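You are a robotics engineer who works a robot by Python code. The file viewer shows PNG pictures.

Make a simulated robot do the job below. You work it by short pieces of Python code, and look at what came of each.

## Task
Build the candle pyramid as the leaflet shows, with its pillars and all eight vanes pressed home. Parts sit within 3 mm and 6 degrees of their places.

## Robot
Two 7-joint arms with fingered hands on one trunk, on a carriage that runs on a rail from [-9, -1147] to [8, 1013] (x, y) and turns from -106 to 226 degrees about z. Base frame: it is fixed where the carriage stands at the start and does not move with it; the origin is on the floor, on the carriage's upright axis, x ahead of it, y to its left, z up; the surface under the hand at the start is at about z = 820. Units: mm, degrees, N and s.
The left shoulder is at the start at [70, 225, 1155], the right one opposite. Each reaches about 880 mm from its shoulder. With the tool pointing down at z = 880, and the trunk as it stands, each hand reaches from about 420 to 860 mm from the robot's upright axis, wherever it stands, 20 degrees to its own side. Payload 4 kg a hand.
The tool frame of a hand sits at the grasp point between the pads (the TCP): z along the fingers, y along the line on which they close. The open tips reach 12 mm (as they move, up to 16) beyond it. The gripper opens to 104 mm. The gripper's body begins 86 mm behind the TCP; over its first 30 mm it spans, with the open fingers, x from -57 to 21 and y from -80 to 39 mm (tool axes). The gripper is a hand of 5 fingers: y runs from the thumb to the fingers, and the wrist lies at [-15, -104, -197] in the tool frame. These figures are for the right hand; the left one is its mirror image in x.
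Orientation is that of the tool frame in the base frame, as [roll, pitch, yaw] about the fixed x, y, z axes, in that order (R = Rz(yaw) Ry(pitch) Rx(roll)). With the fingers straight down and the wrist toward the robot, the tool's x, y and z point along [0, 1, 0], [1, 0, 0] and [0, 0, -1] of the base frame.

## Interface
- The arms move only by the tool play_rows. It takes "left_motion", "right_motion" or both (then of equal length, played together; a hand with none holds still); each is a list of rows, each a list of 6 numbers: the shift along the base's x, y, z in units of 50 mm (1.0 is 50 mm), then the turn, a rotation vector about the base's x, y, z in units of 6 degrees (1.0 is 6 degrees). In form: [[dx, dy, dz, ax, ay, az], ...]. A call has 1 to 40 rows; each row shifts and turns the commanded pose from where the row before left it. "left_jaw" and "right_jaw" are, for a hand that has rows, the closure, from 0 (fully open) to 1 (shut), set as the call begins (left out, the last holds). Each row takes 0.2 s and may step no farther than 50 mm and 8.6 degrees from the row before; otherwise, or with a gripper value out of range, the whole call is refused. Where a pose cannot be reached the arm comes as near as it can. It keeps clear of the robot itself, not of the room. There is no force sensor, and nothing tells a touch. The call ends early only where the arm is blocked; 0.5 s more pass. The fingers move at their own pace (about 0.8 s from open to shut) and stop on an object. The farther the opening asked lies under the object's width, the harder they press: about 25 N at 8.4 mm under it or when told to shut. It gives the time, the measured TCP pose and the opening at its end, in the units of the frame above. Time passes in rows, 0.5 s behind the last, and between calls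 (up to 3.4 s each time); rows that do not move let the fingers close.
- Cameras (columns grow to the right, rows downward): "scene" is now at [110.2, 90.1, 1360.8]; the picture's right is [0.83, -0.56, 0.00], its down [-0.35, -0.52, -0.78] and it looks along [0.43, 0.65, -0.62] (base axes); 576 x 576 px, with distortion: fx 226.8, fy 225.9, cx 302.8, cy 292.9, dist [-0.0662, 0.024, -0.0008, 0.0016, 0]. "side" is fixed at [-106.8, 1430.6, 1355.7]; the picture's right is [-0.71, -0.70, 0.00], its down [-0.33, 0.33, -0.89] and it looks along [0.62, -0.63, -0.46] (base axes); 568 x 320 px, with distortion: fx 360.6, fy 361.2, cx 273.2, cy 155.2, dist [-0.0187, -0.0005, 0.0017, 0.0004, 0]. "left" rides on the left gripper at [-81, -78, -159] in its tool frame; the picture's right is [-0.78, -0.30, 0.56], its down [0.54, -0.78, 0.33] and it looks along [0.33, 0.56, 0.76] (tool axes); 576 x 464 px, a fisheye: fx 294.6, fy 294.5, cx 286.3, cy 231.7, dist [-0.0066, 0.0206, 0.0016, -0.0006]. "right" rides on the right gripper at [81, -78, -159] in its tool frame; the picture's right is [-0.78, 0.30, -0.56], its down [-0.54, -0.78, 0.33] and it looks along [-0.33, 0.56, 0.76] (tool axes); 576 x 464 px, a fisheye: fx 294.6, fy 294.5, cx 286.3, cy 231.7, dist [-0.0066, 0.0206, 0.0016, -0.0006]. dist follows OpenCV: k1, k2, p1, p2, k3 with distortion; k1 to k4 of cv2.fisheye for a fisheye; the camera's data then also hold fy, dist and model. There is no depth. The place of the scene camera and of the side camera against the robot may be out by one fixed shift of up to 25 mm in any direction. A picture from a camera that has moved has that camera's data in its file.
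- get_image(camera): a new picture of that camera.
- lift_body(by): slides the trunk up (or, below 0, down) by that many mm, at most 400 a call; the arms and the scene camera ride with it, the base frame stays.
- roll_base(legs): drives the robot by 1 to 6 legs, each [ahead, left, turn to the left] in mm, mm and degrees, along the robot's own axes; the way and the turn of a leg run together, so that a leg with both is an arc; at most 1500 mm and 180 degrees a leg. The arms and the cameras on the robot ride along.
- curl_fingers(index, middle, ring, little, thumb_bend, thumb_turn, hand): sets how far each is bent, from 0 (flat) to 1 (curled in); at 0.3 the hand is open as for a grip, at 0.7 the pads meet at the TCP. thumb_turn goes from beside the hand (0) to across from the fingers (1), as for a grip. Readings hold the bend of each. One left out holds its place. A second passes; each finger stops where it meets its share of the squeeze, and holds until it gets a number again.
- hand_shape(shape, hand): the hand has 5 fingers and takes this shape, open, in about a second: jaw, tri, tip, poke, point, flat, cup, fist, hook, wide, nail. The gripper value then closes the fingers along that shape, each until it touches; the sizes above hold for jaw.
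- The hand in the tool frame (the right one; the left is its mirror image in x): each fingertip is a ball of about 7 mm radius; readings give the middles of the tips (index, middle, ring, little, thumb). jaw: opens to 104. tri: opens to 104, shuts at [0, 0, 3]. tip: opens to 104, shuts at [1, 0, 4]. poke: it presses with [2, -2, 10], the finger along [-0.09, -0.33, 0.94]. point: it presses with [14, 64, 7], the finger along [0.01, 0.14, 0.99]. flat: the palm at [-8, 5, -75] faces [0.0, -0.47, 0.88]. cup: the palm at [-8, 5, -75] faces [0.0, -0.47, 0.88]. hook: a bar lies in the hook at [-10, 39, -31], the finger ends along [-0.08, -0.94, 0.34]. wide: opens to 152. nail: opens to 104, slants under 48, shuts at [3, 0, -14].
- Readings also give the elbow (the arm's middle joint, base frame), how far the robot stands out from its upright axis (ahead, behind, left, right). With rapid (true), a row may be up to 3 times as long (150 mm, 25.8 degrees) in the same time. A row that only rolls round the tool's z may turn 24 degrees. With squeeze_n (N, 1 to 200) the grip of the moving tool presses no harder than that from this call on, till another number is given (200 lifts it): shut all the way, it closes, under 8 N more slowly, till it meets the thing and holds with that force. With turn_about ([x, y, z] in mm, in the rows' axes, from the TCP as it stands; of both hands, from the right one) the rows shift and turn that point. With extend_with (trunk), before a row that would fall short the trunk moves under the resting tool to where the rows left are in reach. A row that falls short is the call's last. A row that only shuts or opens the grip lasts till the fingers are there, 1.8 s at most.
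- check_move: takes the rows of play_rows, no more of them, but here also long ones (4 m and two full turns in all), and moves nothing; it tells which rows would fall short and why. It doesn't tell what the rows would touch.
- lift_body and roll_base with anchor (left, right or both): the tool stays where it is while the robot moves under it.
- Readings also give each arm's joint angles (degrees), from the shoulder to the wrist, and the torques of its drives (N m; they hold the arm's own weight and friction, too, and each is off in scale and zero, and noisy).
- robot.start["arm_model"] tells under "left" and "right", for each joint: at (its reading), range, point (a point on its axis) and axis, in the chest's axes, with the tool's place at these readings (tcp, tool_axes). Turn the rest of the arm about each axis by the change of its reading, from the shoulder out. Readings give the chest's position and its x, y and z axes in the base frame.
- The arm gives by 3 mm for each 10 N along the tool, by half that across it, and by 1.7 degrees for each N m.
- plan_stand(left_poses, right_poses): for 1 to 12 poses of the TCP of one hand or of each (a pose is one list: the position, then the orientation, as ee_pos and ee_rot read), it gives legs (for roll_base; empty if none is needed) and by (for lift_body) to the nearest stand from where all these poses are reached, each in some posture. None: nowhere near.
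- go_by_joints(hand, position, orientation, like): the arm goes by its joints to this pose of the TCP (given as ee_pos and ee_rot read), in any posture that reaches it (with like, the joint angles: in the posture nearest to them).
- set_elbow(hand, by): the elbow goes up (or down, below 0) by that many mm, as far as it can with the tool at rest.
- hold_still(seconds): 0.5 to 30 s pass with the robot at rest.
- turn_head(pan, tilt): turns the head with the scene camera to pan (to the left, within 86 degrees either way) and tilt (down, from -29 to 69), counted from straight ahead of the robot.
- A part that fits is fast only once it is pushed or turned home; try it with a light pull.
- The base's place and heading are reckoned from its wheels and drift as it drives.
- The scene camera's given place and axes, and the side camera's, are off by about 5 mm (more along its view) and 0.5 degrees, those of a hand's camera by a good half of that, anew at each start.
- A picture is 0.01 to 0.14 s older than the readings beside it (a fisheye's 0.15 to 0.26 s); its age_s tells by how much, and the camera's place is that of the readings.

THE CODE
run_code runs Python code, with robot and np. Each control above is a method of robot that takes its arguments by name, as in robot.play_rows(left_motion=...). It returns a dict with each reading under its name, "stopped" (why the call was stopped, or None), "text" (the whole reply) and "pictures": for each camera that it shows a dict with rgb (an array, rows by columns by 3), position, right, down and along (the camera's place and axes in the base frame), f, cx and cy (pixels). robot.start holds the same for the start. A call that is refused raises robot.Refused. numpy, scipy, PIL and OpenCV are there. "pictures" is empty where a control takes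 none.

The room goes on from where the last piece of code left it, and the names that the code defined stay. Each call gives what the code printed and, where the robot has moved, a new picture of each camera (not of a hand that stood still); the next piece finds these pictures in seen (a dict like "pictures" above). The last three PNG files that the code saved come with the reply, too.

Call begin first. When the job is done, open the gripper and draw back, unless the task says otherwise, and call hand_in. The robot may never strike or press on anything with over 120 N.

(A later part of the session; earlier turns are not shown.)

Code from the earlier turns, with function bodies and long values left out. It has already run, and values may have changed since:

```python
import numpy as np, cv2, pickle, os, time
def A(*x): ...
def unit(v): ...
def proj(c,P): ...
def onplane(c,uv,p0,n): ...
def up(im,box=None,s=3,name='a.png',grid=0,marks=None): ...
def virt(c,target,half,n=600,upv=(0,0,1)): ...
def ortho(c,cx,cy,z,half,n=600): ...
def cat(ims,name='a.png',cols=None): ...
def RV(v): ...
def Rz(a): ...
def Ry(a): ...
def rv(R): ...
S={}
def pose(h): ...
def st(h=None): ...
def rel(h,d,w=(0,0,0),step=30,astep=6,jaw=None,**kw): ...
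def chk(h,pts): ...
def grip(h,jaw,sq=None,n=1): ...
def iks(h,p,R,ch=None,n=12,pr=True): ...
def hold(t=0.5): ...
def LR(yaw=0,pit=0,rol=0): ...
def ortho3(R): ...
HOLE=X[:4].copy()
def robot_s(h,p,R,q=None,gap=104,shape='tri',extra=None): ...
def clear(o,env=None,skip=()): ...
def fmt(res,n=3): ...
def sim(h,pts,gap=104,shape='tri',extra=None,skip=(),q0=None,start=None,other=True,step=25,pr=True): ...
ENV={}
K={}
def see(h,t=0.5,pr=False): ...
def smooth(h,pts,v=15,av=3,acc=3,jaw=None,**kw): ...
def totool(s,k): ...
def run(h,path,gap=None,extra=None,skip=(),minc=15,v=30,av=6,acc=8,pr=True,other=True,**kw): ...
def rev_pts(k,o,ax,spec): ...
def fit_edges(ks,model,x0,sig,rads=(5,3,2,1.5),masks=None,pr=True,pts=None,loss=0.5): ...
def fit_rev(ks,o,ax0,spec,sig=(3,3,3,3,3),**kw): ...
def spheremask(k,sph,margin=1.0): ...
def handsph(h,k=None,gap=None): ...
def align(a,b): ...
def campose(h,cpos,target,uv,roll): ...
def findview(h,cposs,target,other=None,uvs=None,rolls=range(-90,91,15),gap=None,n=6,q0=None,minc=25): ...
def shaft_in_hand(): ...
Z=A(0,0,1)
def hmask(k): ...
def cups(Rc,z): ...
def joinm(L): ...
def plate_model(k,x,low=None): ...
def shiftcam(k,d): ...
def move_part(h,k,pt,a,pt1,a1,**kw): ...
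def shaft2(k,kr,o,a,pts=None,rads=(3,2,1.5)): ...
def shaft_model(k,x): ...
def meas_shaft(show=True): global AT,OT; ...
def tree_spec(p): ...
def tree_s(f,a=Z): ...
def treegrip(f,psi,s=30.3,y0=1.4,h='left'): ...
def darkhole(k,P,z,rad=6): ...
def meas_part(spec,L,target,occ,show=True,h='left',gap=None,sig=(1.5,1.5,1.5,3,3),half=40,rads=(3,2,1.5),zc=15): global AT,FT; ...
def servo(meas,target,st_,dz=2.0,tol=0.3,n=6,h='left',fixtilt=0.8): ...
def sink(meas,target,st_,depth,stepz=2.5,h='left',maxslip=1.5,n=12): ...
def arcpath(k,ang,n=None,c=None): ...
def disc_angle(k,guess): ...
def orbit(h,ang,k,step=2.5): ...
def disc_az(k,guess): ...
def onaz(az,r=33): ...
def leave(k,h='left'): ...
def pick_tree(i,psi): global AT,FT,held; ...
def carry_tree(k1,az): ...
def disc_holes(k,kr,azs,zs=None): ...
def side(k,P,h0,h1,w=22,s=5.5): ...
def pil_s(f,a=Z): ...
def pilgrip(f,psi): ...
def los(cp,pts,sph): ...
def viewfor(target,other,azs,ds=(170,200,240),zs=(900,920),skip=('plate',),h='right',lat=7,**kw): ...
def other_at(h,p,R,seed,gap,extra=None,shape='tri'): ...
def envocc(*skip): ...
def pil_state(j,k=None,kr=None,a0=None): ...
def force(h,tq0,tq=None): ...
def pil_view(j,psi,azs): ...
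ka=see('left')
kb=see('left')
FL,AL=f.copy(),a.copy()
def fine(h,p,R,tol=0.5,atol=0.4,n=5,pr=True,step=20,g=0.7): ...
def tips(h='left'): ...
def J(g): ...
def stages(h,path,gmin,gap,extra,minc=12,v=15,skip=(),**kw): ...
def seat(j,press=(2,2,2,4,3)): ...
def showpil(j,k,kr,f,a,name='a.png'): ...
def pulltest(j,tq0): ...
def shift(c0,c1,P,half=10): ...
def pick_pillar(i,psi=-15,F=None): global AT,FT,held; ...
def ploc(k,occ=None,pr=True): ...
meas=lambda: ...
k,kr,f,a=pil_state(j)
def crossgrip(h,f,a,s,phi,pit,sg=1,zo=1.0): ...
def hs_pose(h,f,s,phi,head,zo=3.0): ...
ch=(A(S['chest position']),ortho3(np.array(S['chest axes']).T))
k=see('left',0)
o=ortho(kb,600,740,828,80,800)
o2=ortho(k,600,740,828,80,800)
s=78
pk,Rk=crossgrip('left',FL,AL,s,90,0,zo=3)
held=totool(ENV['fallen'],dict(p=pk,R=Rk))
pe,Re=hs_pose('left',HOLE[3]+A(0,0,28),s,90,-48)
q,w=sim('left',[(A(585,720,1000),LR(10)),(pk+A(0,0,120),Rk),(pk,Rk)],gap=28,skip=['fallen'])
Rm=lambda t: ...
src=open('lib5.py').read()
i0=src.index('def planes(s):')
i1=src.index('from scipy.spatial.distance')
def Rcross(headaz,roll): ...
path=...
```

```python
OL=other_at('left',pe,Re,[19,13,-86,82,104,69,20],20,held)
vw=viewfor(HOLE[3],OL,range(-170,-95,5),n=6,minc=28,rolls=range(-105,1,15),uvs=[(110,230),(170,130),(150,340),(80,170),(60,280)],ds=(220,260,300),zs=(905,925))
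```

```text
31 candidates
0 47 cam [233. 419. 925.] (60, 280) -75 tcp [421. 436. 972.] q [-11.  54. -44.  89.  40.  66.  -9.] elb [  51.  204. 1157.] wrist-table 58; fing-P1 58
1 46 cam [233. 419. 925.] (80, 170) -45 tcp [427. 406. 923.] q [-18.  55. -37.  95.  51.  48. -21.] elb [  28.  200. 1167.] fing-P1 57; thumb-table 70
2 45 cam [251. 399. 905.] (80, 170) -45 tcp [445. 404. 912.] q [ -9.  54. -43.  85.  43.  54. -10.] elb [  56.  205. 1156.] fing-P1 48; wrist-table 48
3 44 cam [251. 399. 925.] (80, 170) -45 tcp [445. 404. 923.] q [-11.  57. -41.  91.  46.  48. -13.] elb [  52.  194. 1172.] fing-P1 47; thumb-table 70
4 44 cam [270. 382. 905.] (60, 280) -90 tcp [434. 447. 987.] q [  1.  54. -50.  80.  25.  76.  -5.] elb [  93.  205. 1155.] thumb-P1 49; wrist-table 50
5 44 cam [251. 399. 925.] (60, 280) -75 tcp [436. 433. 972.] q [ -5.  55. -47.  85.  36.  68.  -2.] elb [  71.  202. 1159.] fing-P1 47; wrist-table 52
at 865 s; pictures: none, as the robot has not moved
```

```python
run('right',[(A(460,365,935),vw[3][2]),(vw[3][1],vw[3][2])],minc=20)
grip('left',J(27),sq=10)
run('left',[(A(585,720,1000),LR(10)),(pk+A(0,-5,110),Rk),(pk+A(0,-5,45),Rk)],minc=12); st('left')
H=-105
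PATH=[(A(540,715,930),Rcross(-70,0)),(A(510,715,950),Rcross(H,20)),(A(500,715,980),Rcross(H,55)),(A(495,710,995),Rcross(H,90)),(A(480,690,995),Rcross(-80,90)),(A(465,660,985),Rcross(-50,90)),(pe+A(-3,12,10),Re)]
r=chk('left',PATH)
t0=S['time']
for w_ in PATH:
    run('left',[w_],minc=15,v=20,av=5,acc=5,pr=True); print('    real',S['left_joint angles'],S['left_elbow'],'t',S['time']-t0)
```

```text
[460. 365. 935.] q [ -9.  61. -42.  88.  46.  50.  -7.] mg 56  elb [  63.  181. 1190.] | fing-P1 74; cam-table 77; wrist-table 82
[445. 404. 923.] q [-11.  58. -42.  91.  47.  49. -13.] mg 53  elb [  53.  193. 1172.] | fing-P1 47; thumb-table 70; wrist-table 72
[ 585.  720. 1000.] q [ 64.  19. -85.  93.  28. -84.  86.] mg 31  elb [ 369. 1017. 1222.] | fing-vane7 69; thumb-vane7 87; fing-vane6 108
[596. 717. 947.] q [  59.    0.  -81.   62.   26. -102.  111.] mg 13  elb [ 368.  904. 1193.] | fing-vane7 40; thumb-vane7 79; palm-vane7 79
[596. 717. 882.] q [ 55.  -4. -84.  51.  24. -93. 111.] mg 16  elb [ 353.  882. 1173.] | fing-vane7 19; palm-vane7 31; fing-fallen 32
left [595.3, 718.8, 881.4] [179.7, -4.8, 142.0] gap 27.2 q [56.4, -3.6, -87.0, 51.1, 26.9, -91.9, 113.0] elb [357.6, 881.2, 1180.4]
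every row is in reach
left fingertips at the last pose, as now bent (base frame): [[476.0, 635.0, 965.0], [475.0, 635.0, 947.0], [415.0, 660.0, 931.0], [410.0, 665.0, 920.0], [444.0, 608.0, 957.0]]
[540. 715. 930.] q [ 59.  16. -93.  91.  23. -87. 103.] mg 23  elb [ 359.  997. 1194.] | fing-vane7 21; palm-vane7 37; fing-fallen 38
    real [59.0, 15.6, -92.8, 91.2, 23.2, -87.6, 103.1] [359.2, 997.6, 1193.0] t 2.5
[510. 715. 950.] q [ 61.  36. -95. 104.  29. -43.  82.] mg 33  elb [ 322. 1108. 1223.] | fing-vane7 47; palm-vane7 70; fing-fallen 80
    real [60.9, 36.2, -95.7, 103.9, 28.3, -42.9, 82.4] [321.0, 1106.3, 1226.3] t 5.099999999999909
[500. 715. 980.] q [  61.   44. -102.   97.   48.    0.   82.] mg 41  elb [ 298. 1146. 1237.] | fing-vane7 51; palm-vane7 57; palm-vane6 69
    real [61.0, 44.0, -102.1, 97.1, 48.1, 0.7, 81.3] [294.9, 1145.5, 1237.9] t 7.599999999999909
[495. 710. 995.] q [  58.   36. -113.   79.   51.   45.  100.] mg 34  elb [ 311. 1110. 1207.] | fing-vane7 47; palm-vane7 47; palm-vane6 62
    real [56.2, 36.7, -110.3, 79.3, 49.3, 43.1, 100.7] [304.6, 1113.2, 1204.8] t 9.899999999999977
[480. 690. 995.] q [ 29.  39. -82.  95.  82.  32.  50.] mg 43  elb [ 211. 1120. 1124.] | wrist-cand1 26; wrist-cand2 30; fore-cand1 33
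    real [29.2, 38.6, -82.3, 95.6, 82.5, 32.1, 50.0] [213.5, 1122.0, 1123.6] t 11.799999999999955
[465. 660. 985.] q [ 10.  21. -71.  96. 100.  56.  13.] mg 44  elb [ 139. 1031. 1049.] | wrist-cand2 27; wrist-cand3 27; fore-cand2 34
    real [10.8, 21.9, -71.7, 96.1, 100.3, 56.1, 12.6] [141.9, 1031.0, 1050.9] t 13.899999999999977
[458. 626. 956.] q [ 10.  14. -73.  86.  96.  60.  16.] mg 37  elb [ 138.  988. 1038.] | thumb-treeC 48; wrist-cand3 52; palm-cand3 57
    real [9.8, 13.9, -72.9, 86.1, 95.3, 59.5, 16.5] [137.1, 987.8, 1036.9] t 15.299999999999955
at 887 s; pictures: scene, right, left, side
```

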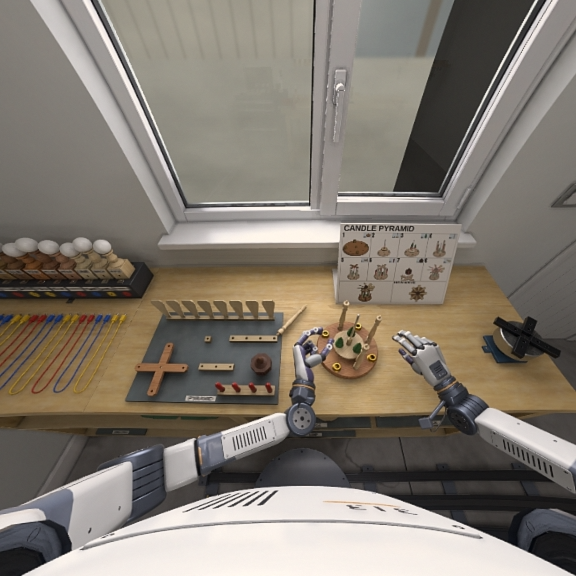

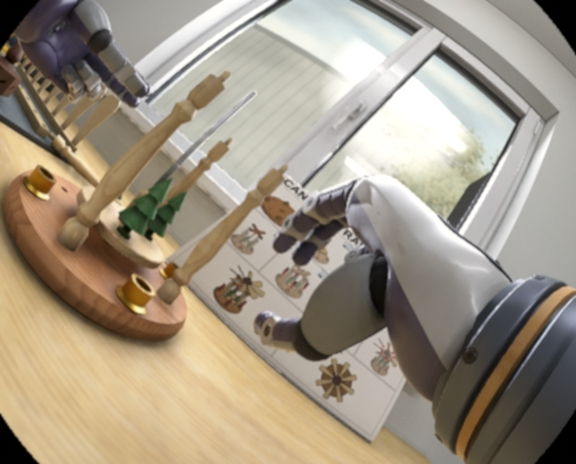

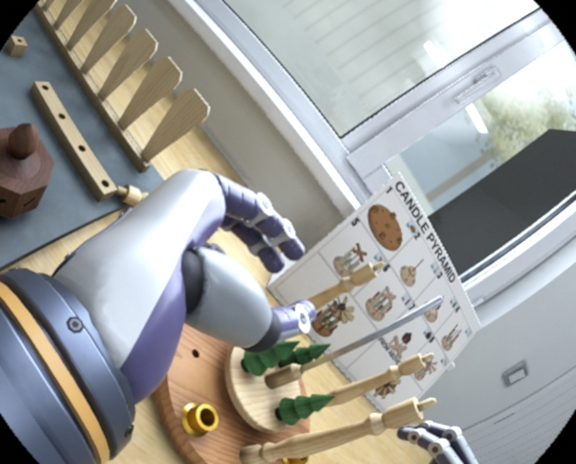

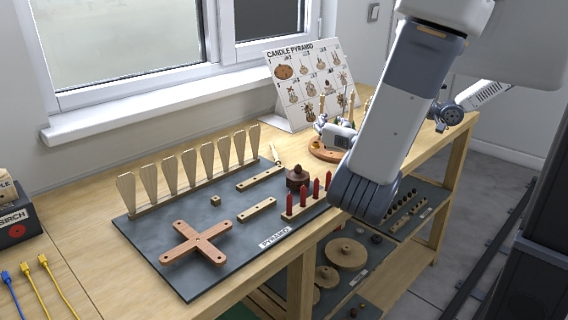

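```python
BACK=PATH[::-1][1:]+[(pk+A(0,-5,45),Rk)]
for w_ in BACK:
    run('left',[w_],minc=15,v=25,av=5,acc=8,pr=False); print('    real',S['left_joint angles'],S['left_elbow'])
k=fine('left',pk+A(0,0,25),Rk,tol=0.7,n=2)
kr2=see('right',0); occ=envocc('fallen')
kk=[ka,kb,kr,k]
PLY=[('s',-8,-2,3.3,3.3,3),('c',0,8.7,10),('s',2,11,8.7,8.7,4),('s',42,52,7.4,8.8,4),('s',62,105,8.8,5.9,10),('s',135,148,7.7,7.7,4)]
kk=[ka,kb,k,kr2]
f,a=fit_rev(kk,FL,AL,PLY,sig=(1,1,.6,.5,.3),rads=(2,1.5),masks=[spheremask(c,np.vstack([occ,handsph('left',k)]) if i>1 else occ,1) for i,c in enumerate(kk)])
print(f,a,f+78*a,FL+78*AL)
ims=[]
for c in(k,kr2):
    v=virt(c,f+75*a,95,800); ims.append(up(v,None,1,None,marks=proj(v,rev_pts(c,f,a,PLY)[0])))
cat(ims)
```

```text
real [11.0, 21.6, -71.7, 96.0, 100.4, 56.4, 12.8] [140.4, 1031.7, 1048.6]
    real [27.4, 38.4, -79.7, 95.6, 81.1, 30.8, 50.1] [204.8, 1121.3, 1120.2]
    real [54.6, 37.3, -107.4, 78.7, 45.3, 42.5, 103.6] [302.5, 1116.8, 1196.0]
    real [61.2, 43.8, -102.3, 97.1, 41.9, 0.5, 87.8] [298.5, 1142.8, 1236.2]
    real [61.0, 36.2, -96.0, 103.9, 28.3, -42.9, 82.6] [324.4, 1111.5, 1227.4]
    real [59.3, 15.8, -93.4, 91.1, 23.3, -86.8, 103.6] [357.3, 996.8, 1195.6]
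    real [56.6, -4.1, -86.5, 50.2, 27.3, -91.8, 112.6] [357.2, 881.0, 1179.4]
fine left 2 at [596.47 722.15 861.67] err [-0.79  0.03  0.09] [ 0.14  0.   -0.09]
fit [534.13 769.71 840.34  -0.1    0.07] sd [0.25 0.22 0.38 0.3  0.16] n 86 med 0.20
[534.13 769.71 840.34] [ 0.79 -0.61 -0.08] [595.64 722.17 833.89] [595.47 722.33 833.77]
at 903 s; pictures: scene, left, side, a.png
```

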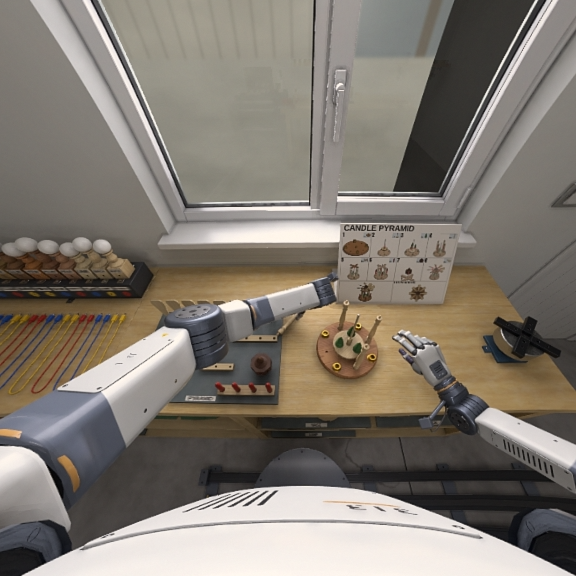

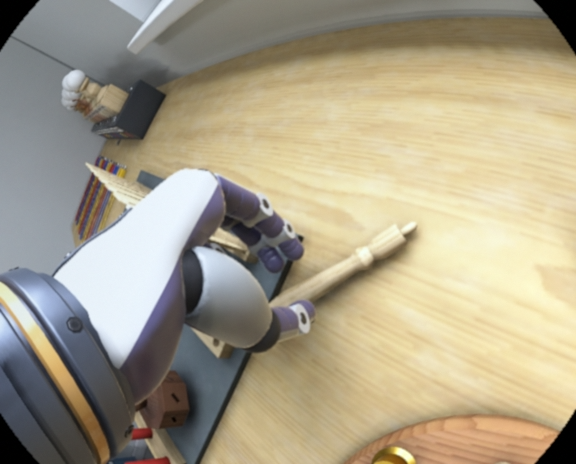

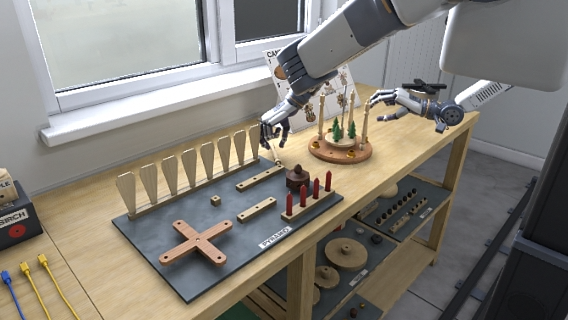

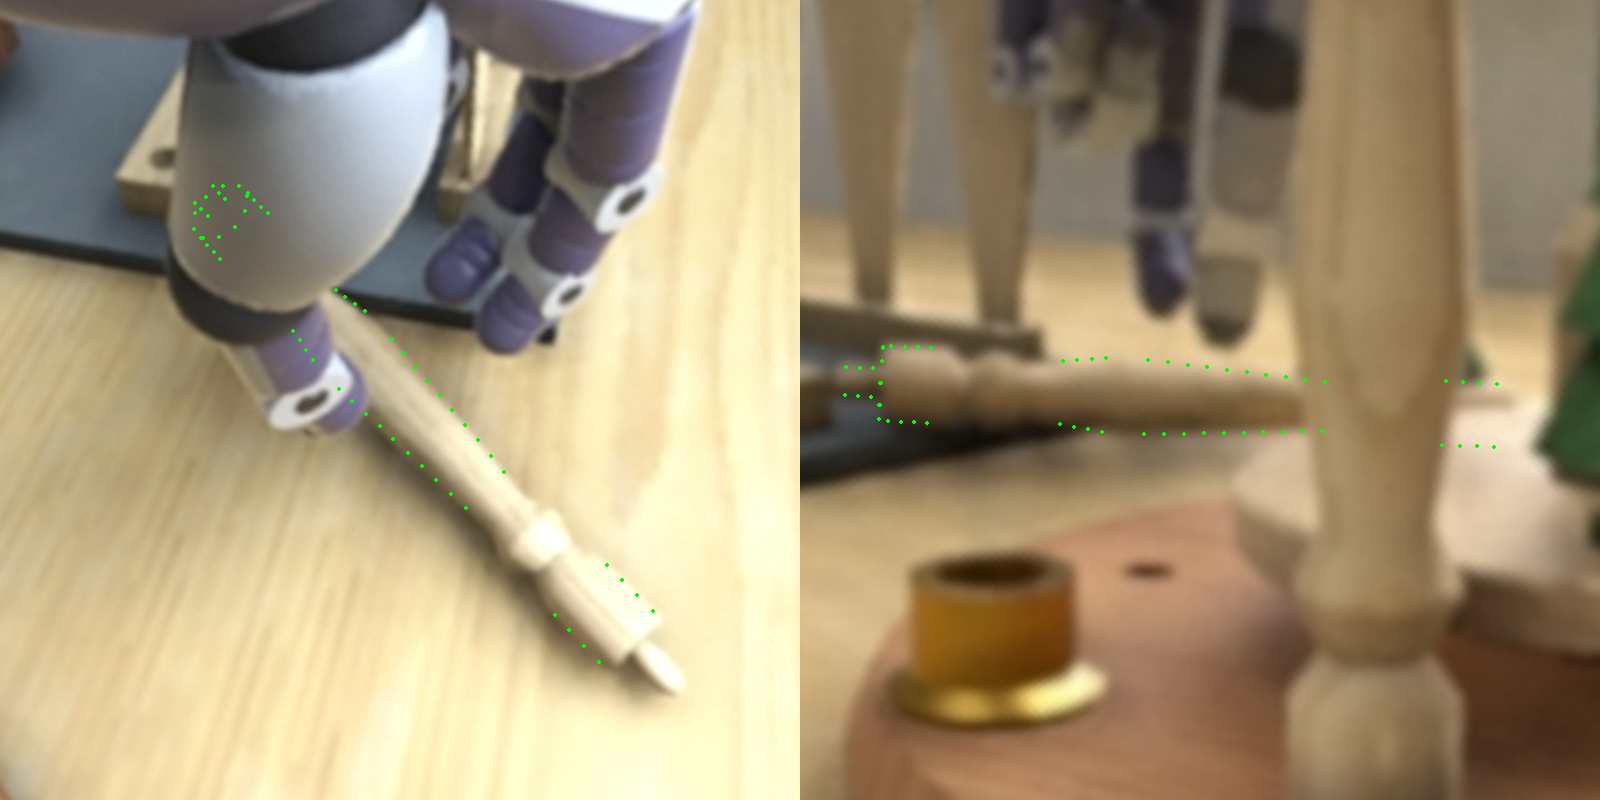

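```python
FL,AL=f.copy(),a.copy()
pk,Rk=crossgrip('left',FL,AL,78,90,0,zo=2.6)
smooth('left',[(pk+A(0,0,1),Rk)],v=6,acc=3); k=fine('left',pk,Rk,tol=0.4,n=5)
grip('left',J(19),sq=5); grip('left',J(8.5),sq=9); k0=see('left'); print(S['left_finger_gap'],tips())
FT=k0['R'].T@(FL-k0['p']); AT=k0['R'].T@AL; held=totool(pil_s(FL,AL),k0)
PLY2={'left':[('s',62,105,8.8,5.9,10),('s',135,148,7.7,7.7,4),('s',154,159,3,3,2)],'right':PLY}
def lying(show=None):
    k=see('left'); kr=see('right',0); o2=np.vstack([occ,handsph('left',k)-A(0,0,0,1.5)])
    f,a=fit_rev([k,kr],k['p']+k['R']@FT,k['R']@AT,PLY2,sig=(1.5,1.5,1.5,2,2),rads=(3,2,1.5),masks=[spheremask(c,o2,.5) for c in(k,kr)],pr=False)
    print('t',S['time'],'mid in tool',k['R'].T@(f+78*a-k['p']),'axis',k['R'].T@a*57.3,S['left_finger_gap'],tips())
    return [up(v,None,1,None,marks=proj(v,rev_pts(c,f,a,PLY2[c['cam']])[0])) for c in(k,kr) for v in[virt(c,f+80*a,90,450)]]
I=lying()
rel('left',A(0,0,5),step=2); I+=lying()
for t in(4,8,12):
    hold(t); I2=lying()
cat(I[2:]+I2)
```

```text
fine left 5 at [595.84 722.22 837.2 ] err [-0.03 -0.18 -0.72] [ 0.08 -0.06 -0.01]
16.8 [ -8.2  14.    4.3   7.9  14.9   3.7  -0.6 -13.2   1.5]
t 914.9 mid in tool [-0.2   0.04  1.17] axis [-57.3   -0.37   0.5 ] 16.8 [ -8.2  14.    4.3   7.9  14.9   3.7  -0.6 -13.2   1.5]
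t 916.3 mid in tool [-0.4   0.2   2.43] axis [-57.29  -0.27   1.11] 16.8 [ -8.2  14.    4.3   7.9  14.9   3.7  -0.6 -13.2   1.5]
t 920.8 mid in tool [-0.    0.41  1.94] axis [-57.29  -0.91   0.88] 16.8 [ -8.2  14.    4.3   8.5  14.8   3.5  -0.6 -13.2   1.5]
t 929.3 mid in tool [-0.06 -0.22  1.88] axis [-57.3    0.04   0.1 ] 15.8 [ -8.4  14.2   2.9   8.5  14.8   3.5   0.7 -13.2   3.1]
t 941.9 mid in tool [-0.73 -0.03  1.26] axis [-57.3   -0.15  -0.38] 15.6 [ -8.6  14.2   3.9   8.5  14.8   3.5   0.2 -12.8   2. ]
at 942 s; pictures: scene, left, side, a.png
```

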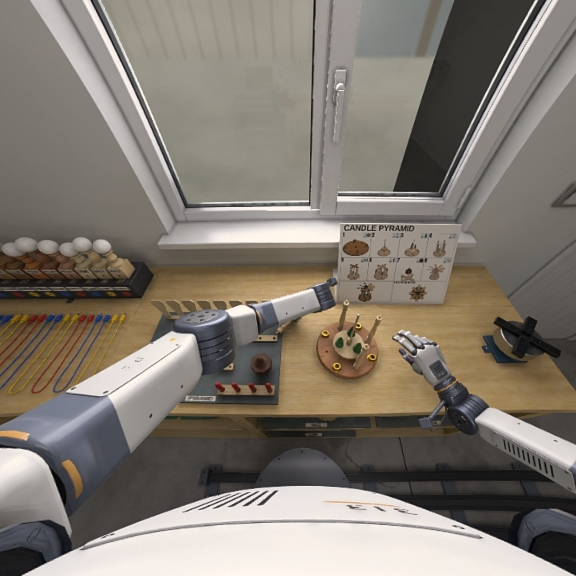

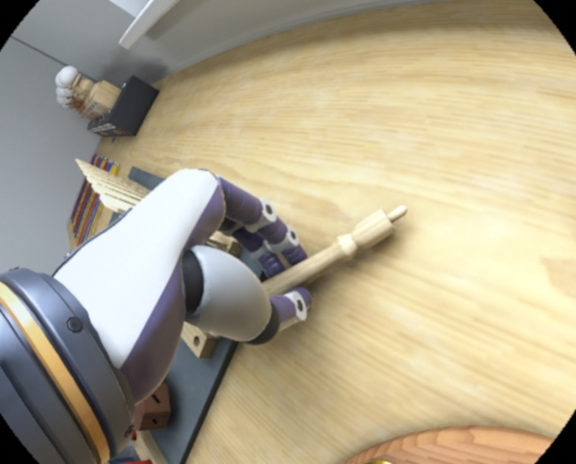

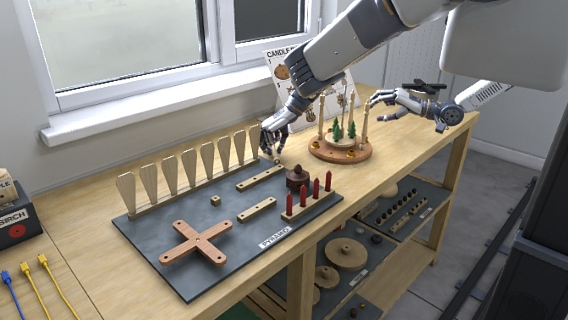

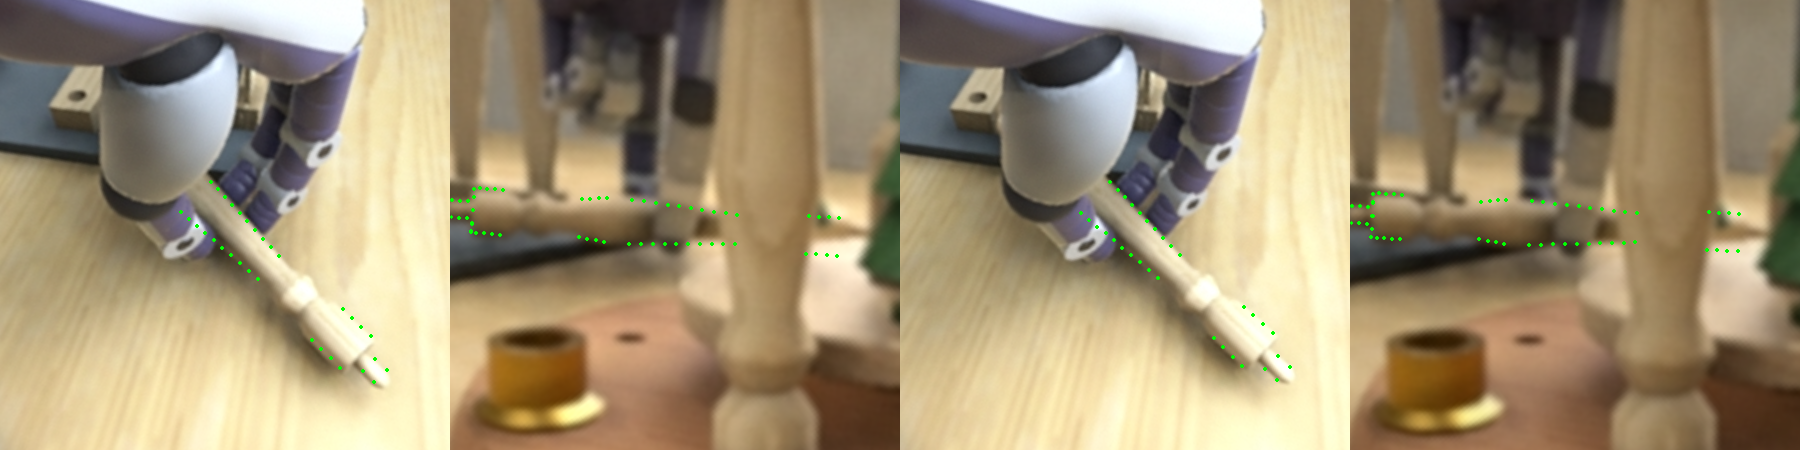

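```python
ENV.pop('fallen'); occ=envocc()
k=K['left']; FT=A(78,0,1.3)+A(-0.5,0,0.5); AT=unit(A(-1,0,-0.006))
stages('left',[[(pk+A(2,-5,45),Rk),PATH[0],PATH[1]],PATH[2:5],PATH[5:]],11,14,held,v=20,minc=12)
PSX={'left':[('s',2,11,8.7,8.7,4),('s',-8,-2,3.3,3.3,3),('s',42,52,7.4,8.8,3),('s',92,105,6.8,5.9,4),('s',135,148,7.7,7.7,4),('c',151,7.7,10)],'right':[('s',-8,-2,3.3,3.3,4),('c',-10.5,2.5,3,'near'),('c',0,8.7,4,'near'),('s',2,11,8.7,8.7,4),('s',42,52,7.4,8.8,4),('s',62,105,8.8,5.9,8),('s',135,148,7.7,7.7,4)]}
j=3; st_=meas_part(PSX,150,HOLE[j],occ,half=110,zc=95,rads=(5,3,2,1.5),sig=(2,2,2,4,4))
```

```text
[509.8, 715.8, 950.0] 14.7 [ -8.6  13.9   3.7   8.5  14.8   3.5   0.2 -14.    2.9]
[481.4, 688.8, 994.3] 14.8 [ -8.   13.2   3.7   8.5  14.8   3.5   0.2 -14.    2.9]
[457.9, 625.1, 956.9] 16.2 [ -7.3  13.7   3.7   8.5  14.8   3.5   0.1 -12.9   1.9]
foot-target [-1.98 12.98 39.57] tilt [-1.36 -0.12] FT [77.94  1.12  1.5 ] tcp [458.76 625.18 957.57] gap 16.2
at 961 s; pictures: scene, left, side, a.png
```

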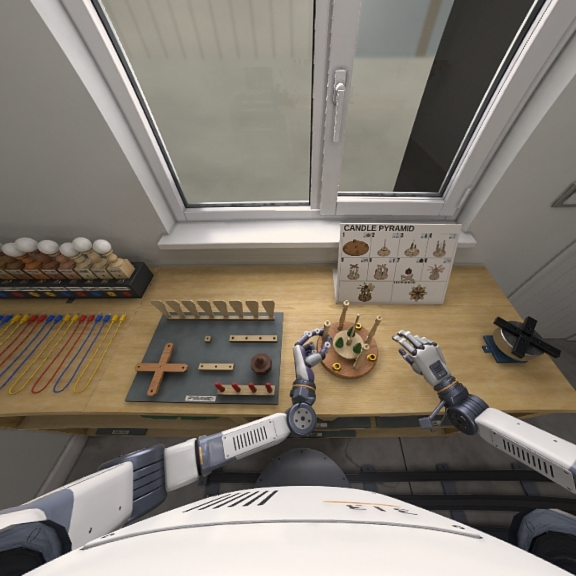

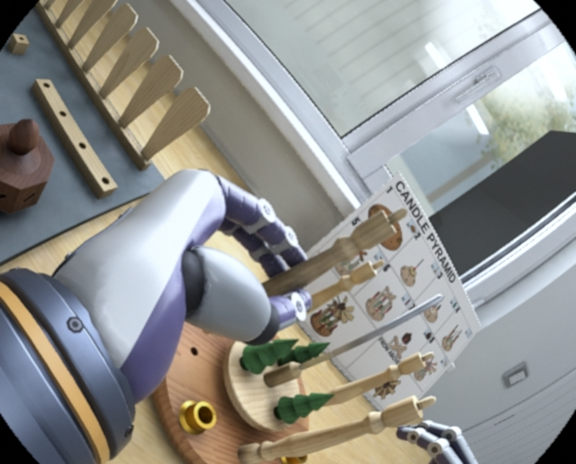

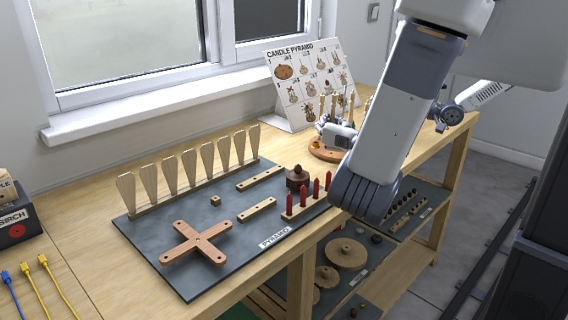

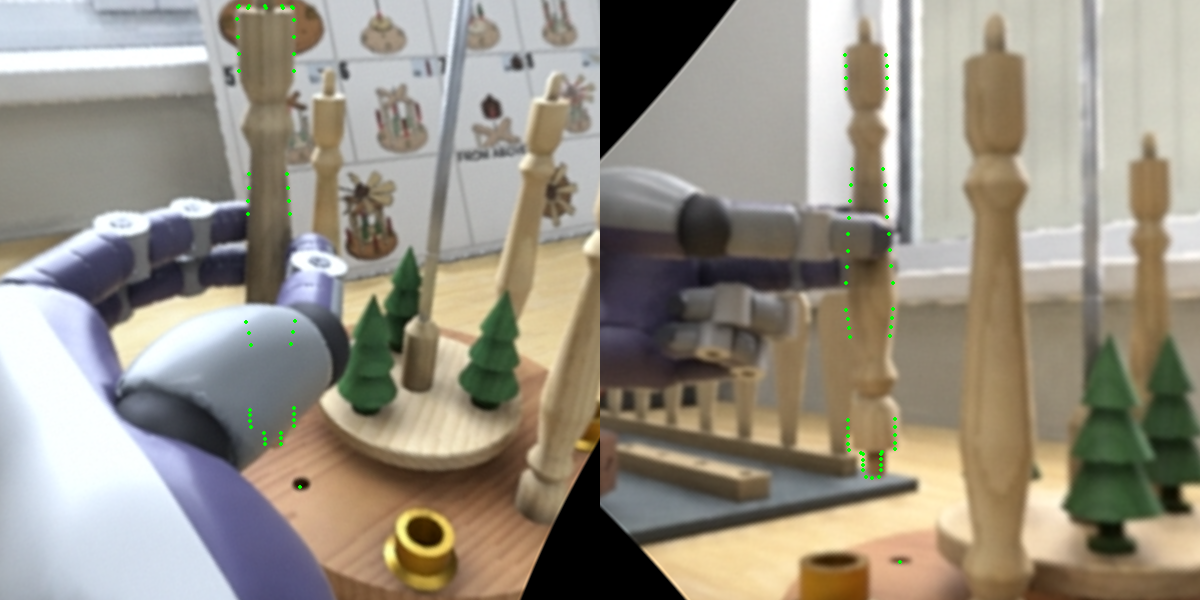

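```python
tg=HOLE[j]+A(0,0,10.5)
def ploc(k,occ=None,pr=True):
    sm=spheremask(k,occ if occ is not None else handsph(k['cam'],k),2); sg=[.8,.8,.6] if k['cam']=='left' else [.9,.9,.7]
    x=fit_edges([k],plate_model,np.zeros(3),sg,rads=(2,1.5),masks=[sm],pr=pr)
    return shiftcam(k,-x)
meas=lambda:meas_part(PSX,150,tg,occ,half=45,zc=20,sig=(1,1,1,1.5,1.5))
k,kr,f,a=st_
move_part('left',k,f,a,tg+A(0,0,6),Z,step=8,astep=1.5)
st_=meas()
st_=servo(meas,tg,st_,fixtilt=1.0,tol=0.5,n=2,dz=2.5)
k,kr,f,a=st_
ims=[]
for c in(k,kr):
    v=virt(c,tg+A(0,0,75),100,900); ims.append(up(v,None,1,None,marks=proj(v,np.vstack([rev_pts(c,f,a,PSX[c['cam']])[0],plate_model(c,np.zeros(3))[0]]))))
cat(ims,'b.png')
```

```text
foot-target [-0.53  1.97  6.25] tilt [-0.37 -0.48] FT [78.03  1.05  1.01] tcp [462.23 613.96 934.85] gap 15.6
foot-target [ 0.21 -0.29  1.11] tilt [-0.29 -0.72] FT [78.4   1.15  0.85] tcp [462.97 611.52 930.09] gap 15.6
foot-target [ 0.17 -0.14  2.44] tilt [ 0.15 -0.46] FT [77.96  1.06  1.63] tcp [462.46 612.32 930.99] gap 14.8
at 966 s; pictures: scene, left, side, a.png, b.png
```

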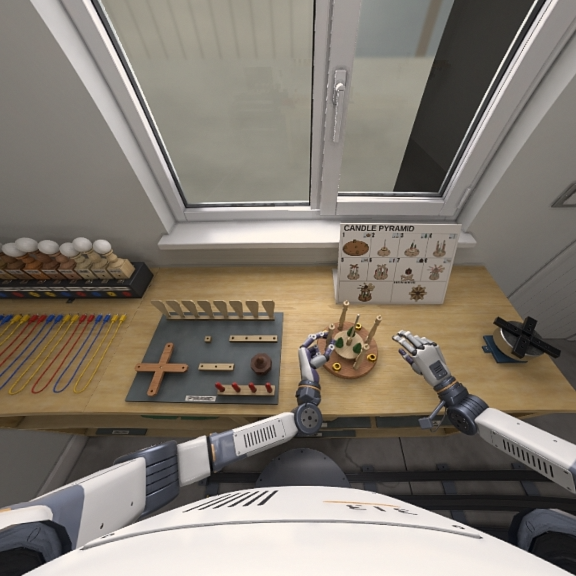

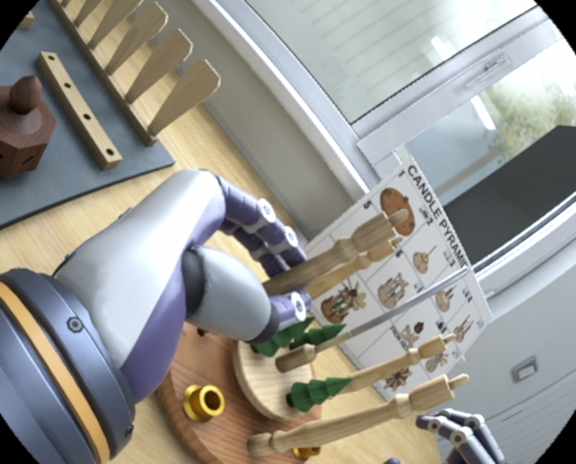

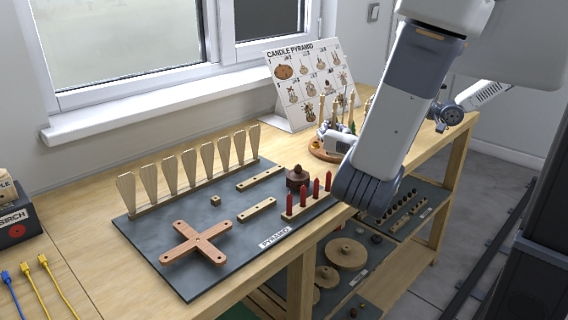

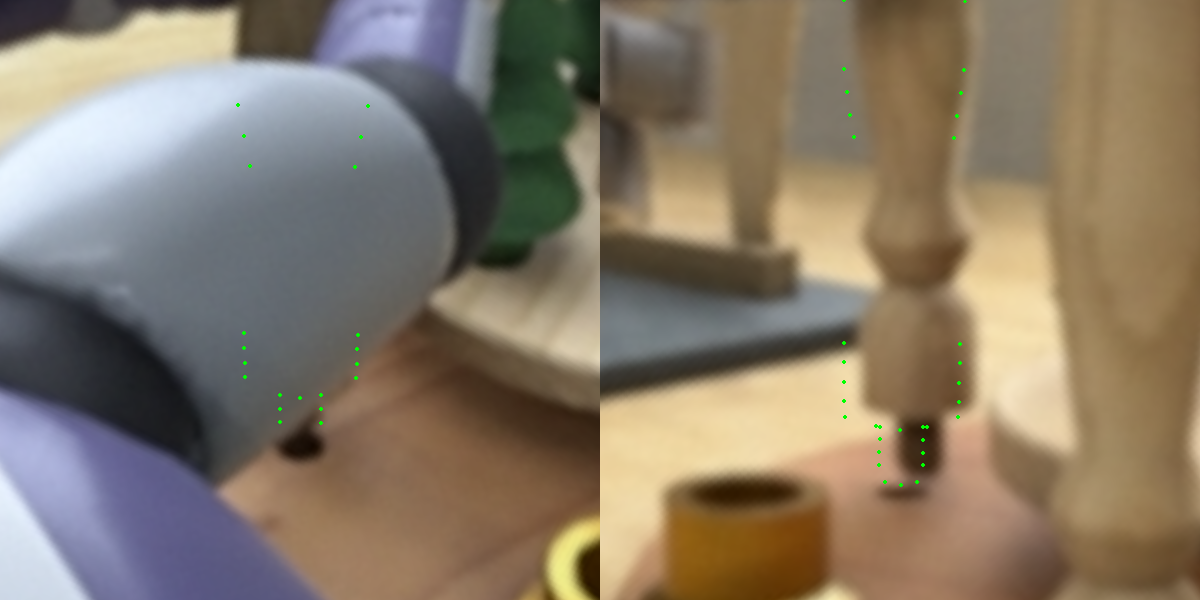

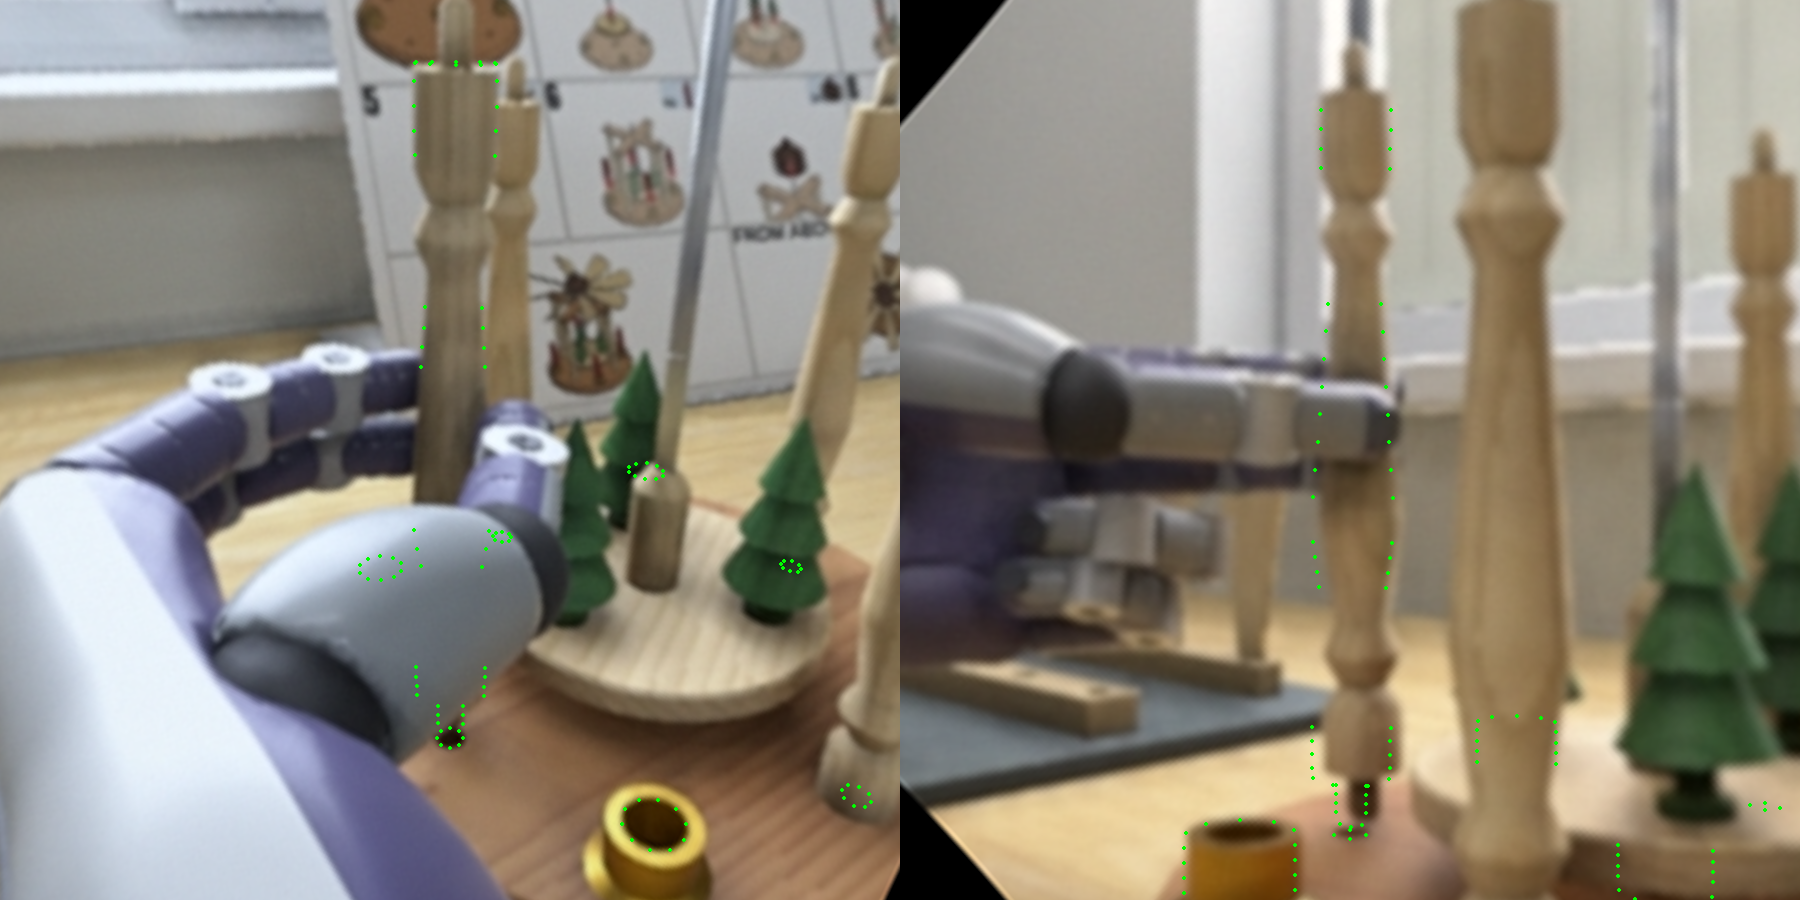

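```python
vr=virt(kr,tg+A(0,0,20),45,600); nrm=unit((kr['position']-tg)*A(1,1,0))
f1=onplane(vr,(919,412)-A(600,0),tg,nrm); print(f1-tg)
a1=unit(f+150*a+A(0,0,0)-f1); FT=k['R'].T@(f1-k['p']); AT=k['R'].T@a1
PSX={'left':[('s',92,105,6.8,5.9,4),('s',135,148,7.7,7.7,4),('s',153,158,3,3,2)],'right':[('s',-8,-2,3.3,3.3,4),('c',-10,2.5,3,'near'),('c',0,8.5,4,'near'),('s',2,11,8.5,8.5,4),('s',42,52,7.4,8.8,4),('s',95,105,6.6,5.9,3),('s',135,148,7.7,7.7,4)]}
st_=meas()
```

```text
[ 2.09 -2.09  2.67]
foot-target [ 2.54 -1.91  3.57] tilt [-0.67  0.22] FT [76.76  1.63  4.36] tcp [462.56 612.19 930.95] gap 14.8
at 966 s; pictures: scene, side, a.png
```

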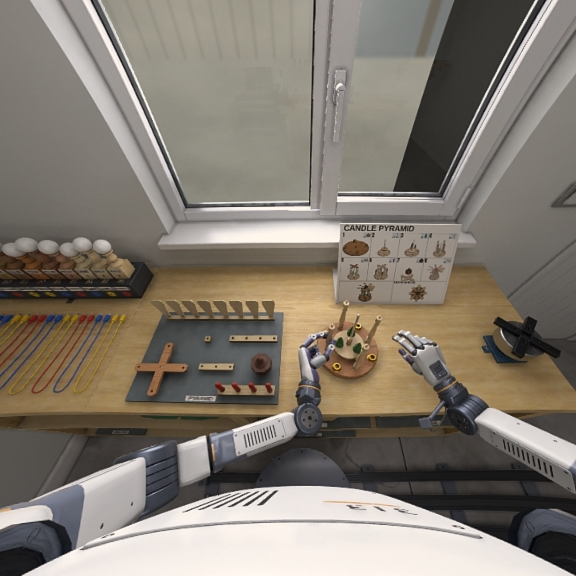

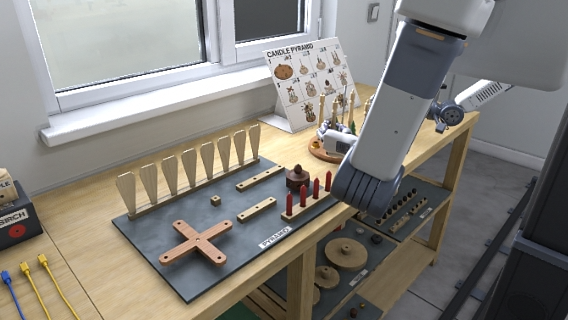

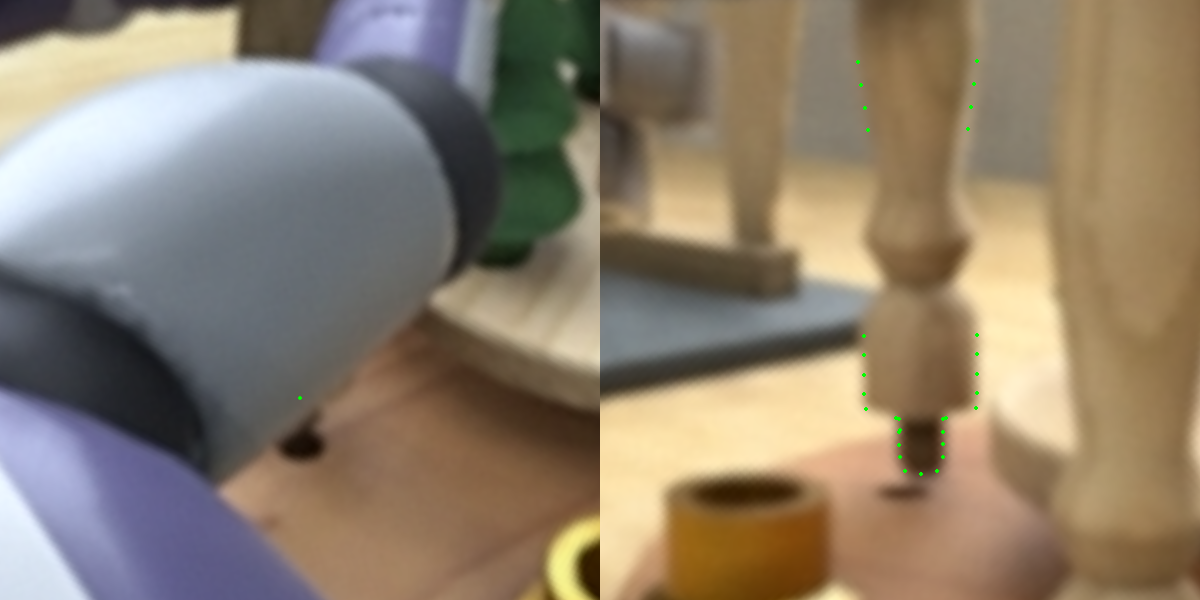

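```python
tg=HOLE[j]+A(0.2,-0.2,10.5)
meas=lambda:meas_part(PSX,150,tg,occ,half=30,zc=5,sig=(1,1,1,1,1))
st_=servo(meas,tg,st_,fixtilt=1.5,tol=0.4,n=3,dz=2.0)
st_=sink(meas,tg,st_,9.5,maxslip=1.5)
```

```text
foot-target [-0.04 -0.55  2.37] tilt [-0.89  0.  ] FT [77.09  1.66  3.4 ] tcp [460.81 612.61 930.07] gap 14.8
foot-target [ 0.03 -0.61  1.39] tilt [-0.88  0.04] FT [77.16  1.65  3.44] tcp [460.83 612.57 929.17] gap 14.8
foot-target [-0.34  0.58  2.34] tilt [-0.92  0.09] FT [77.17  1.48  3.21] tcp [460.78 613.67 930.12] gap 14.8
foot-target [ 0.06  0.44 -0.27] tilt [-1.    0.13] FT [77.88  1.81  3.46] tcp [460.79 613.53 928.22] gap 14.9
foot-target [-0.98 -0.48 -2.95] tilt [-0.83  0.1 ] FT [77.43  1.81  3.72] tcp [459.54 612.83 925.1 ] gap 14.2
foot-target [-0.59 -0.21 -4.22] tilt [-0.92 -0.05] FT [77.16  2.14  3.43] tcp [459.84 612.64 923.56] gap 14.2
foot-target [ 0.35  0.43 -7.  ] tilt [-1.38  0.28] FT [76.39  2.56  4.4 ] tcp [459.85 613.68 920.02] gap 14.5
foot-target [ 0.95  0.48 -9.06] tilt [-0.88  0.13] FT [76.73  2.26  3.7 ] tcp [461.16 613.43 918.3 ] gap 14.5
foot-target [ 0.48  0.83 -9.72] tilt [-1.04 -0.05] FT [76.52  2.81  3.83] tcp [460.14 613.53 917.43] gap 14.5
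at 976 s; pictures: scene, left, side, a.png
```

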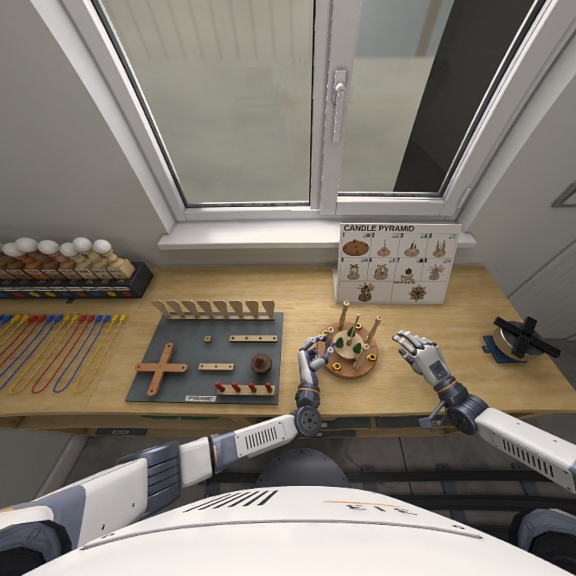

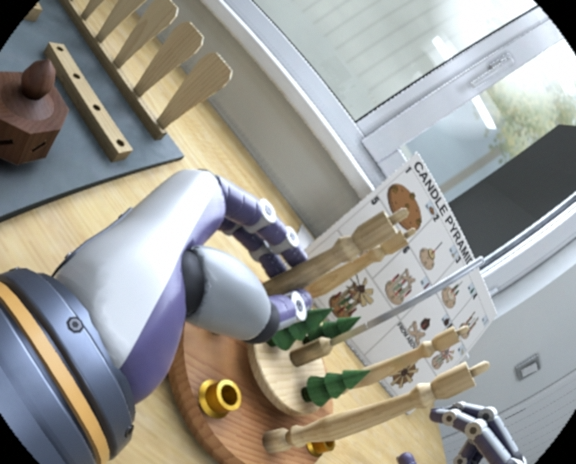

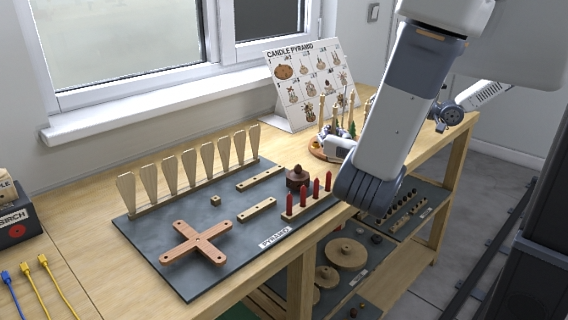

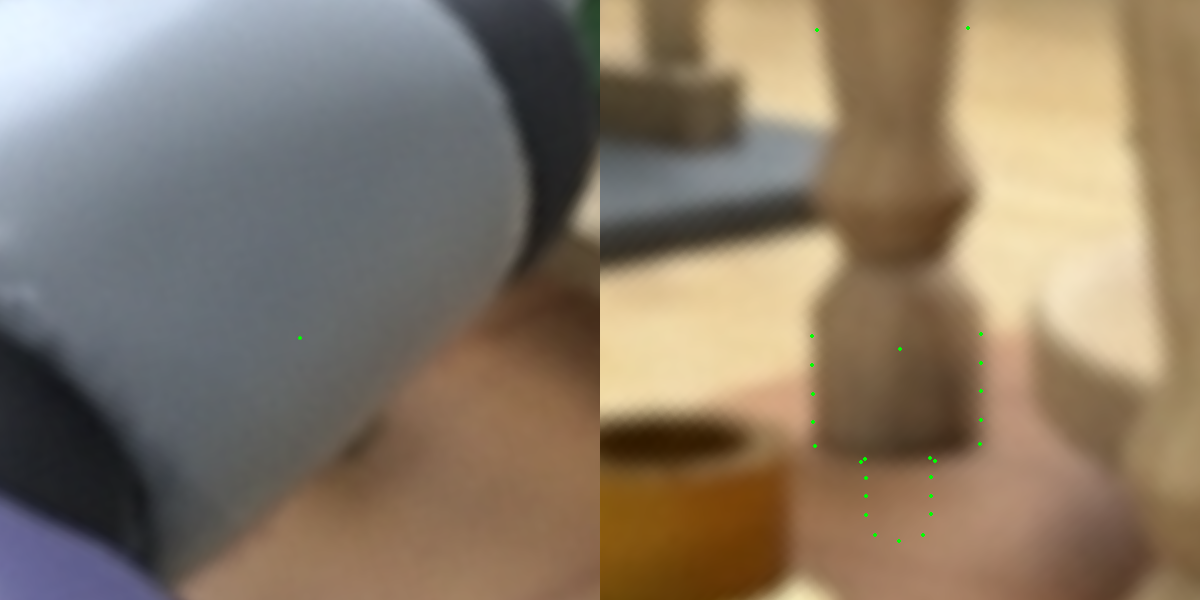

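```python
tq0=A(S['left_joint torques'])
rel('left',A(0.6,0,-3.5),step=1.2); hold(0.5); print(force('left',tq0))
rel('left',A(0,0,2.5),step=1.5)
grip('left',J(28)); 
ENV['P3']=pil_s(HOLE[3]); k=see('left')
p,R=pose('left')
pt,Rt=pilgrip(HOLE[3],-25)
path=[(p-R[:,2]*25+A(0,0,10),R),(p-R[:,2]*42+A(0,0,62),R),(A(450,675,1000),Rcross(-65,90)),(A(480,695,1000),Rcross(-80,90)),(A(495,710,1000),Rcross(H,90)),(A(500,715,1000),Rcross(H,55)),(A(505,710,1030),Rcross(-110,20)),(A(490,680,1060),LR(-25)),(pt+A(0,0,70),Rt),(pt+A(0,0,40),Rt)]
q,w=sim('left',path,gap=28)
```

```text
[ 0.63 -0.44 -4.31]
[445. 632. 927.] q [  9.  14. -74.  82.  93.  61.  21.] mg 35  elb [ 130.  985. 1035.] | thumb-P3 7; fing-P3 8; fing-plate 36
[433. 644. 979.] q [  7.  19. -73.  96.  98.  61.  11.] mg 39  elb [ 118. 1014. 1040.] | fing-P3 20; thumb-P3 20; palm-cand3 56
[ 450.  675. 1000.] q [ 15.  33. -74. 103.  98.  43.  21.] mg 41  elb [ 157. 1093. 1082.] | thumb-P3 32; fing-P3 37; wrist-cand3 41
[ 480.  695. 1000.] q [ 27.  39. -79.  97.  81.  30.  50.] mg 43  elb [ 203. 1125. 1123.] | wrist-cand1 30; wrist-cand2 36; fore-cand1 37
[ 495.  710. 1000.] q [  54.   38. -107.   80.   45.   41.  103.] mg 40  elb [ 299. 1117. 1198.] | wrist-cand1 32; fore-cand1 39; wrist-cand0 40
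[ 500.  715. 1000.] q [  63.   45. -102.  100.   43.   -2.   88.] mg 40  elb [ 298. 1152. 1248.] | palm-vane7 50; fing-vane7 50; palm-vane6 68
[ 505.  710. 1030.] q [  79.   38. -105.  112.   41.  -42.   83.] mg 32  elb [ 350. 1116. 1308.] | fing-vane7 71; palm-vane7 84; fing-P3 92
[ 490.  680. 1060.] q [  88.   24. -107.  114.   42.  -64.   81.] mg 30  elb [ 392. 1045. 1347.] | fing-P3 78; thumb-P3 87; fing-shaft 116
[ 461.  612. 1054.] q [  85.   12. -106.  111.   41.  -70.   87.] mg 30  elb [ 409.  978. 1333.] | fing-P3 46; thumb-P3 47; fing-shaft 47
[ 461.  612. 1024.] q [  82.   12. -108.  109.   37.  -68.   88.] mg 34  elb [ 408.  975. 1314.] | fing-P3 20; thumb-P3 21; fing-shaft 40
at 980 s; pictures: scene, left, side
```

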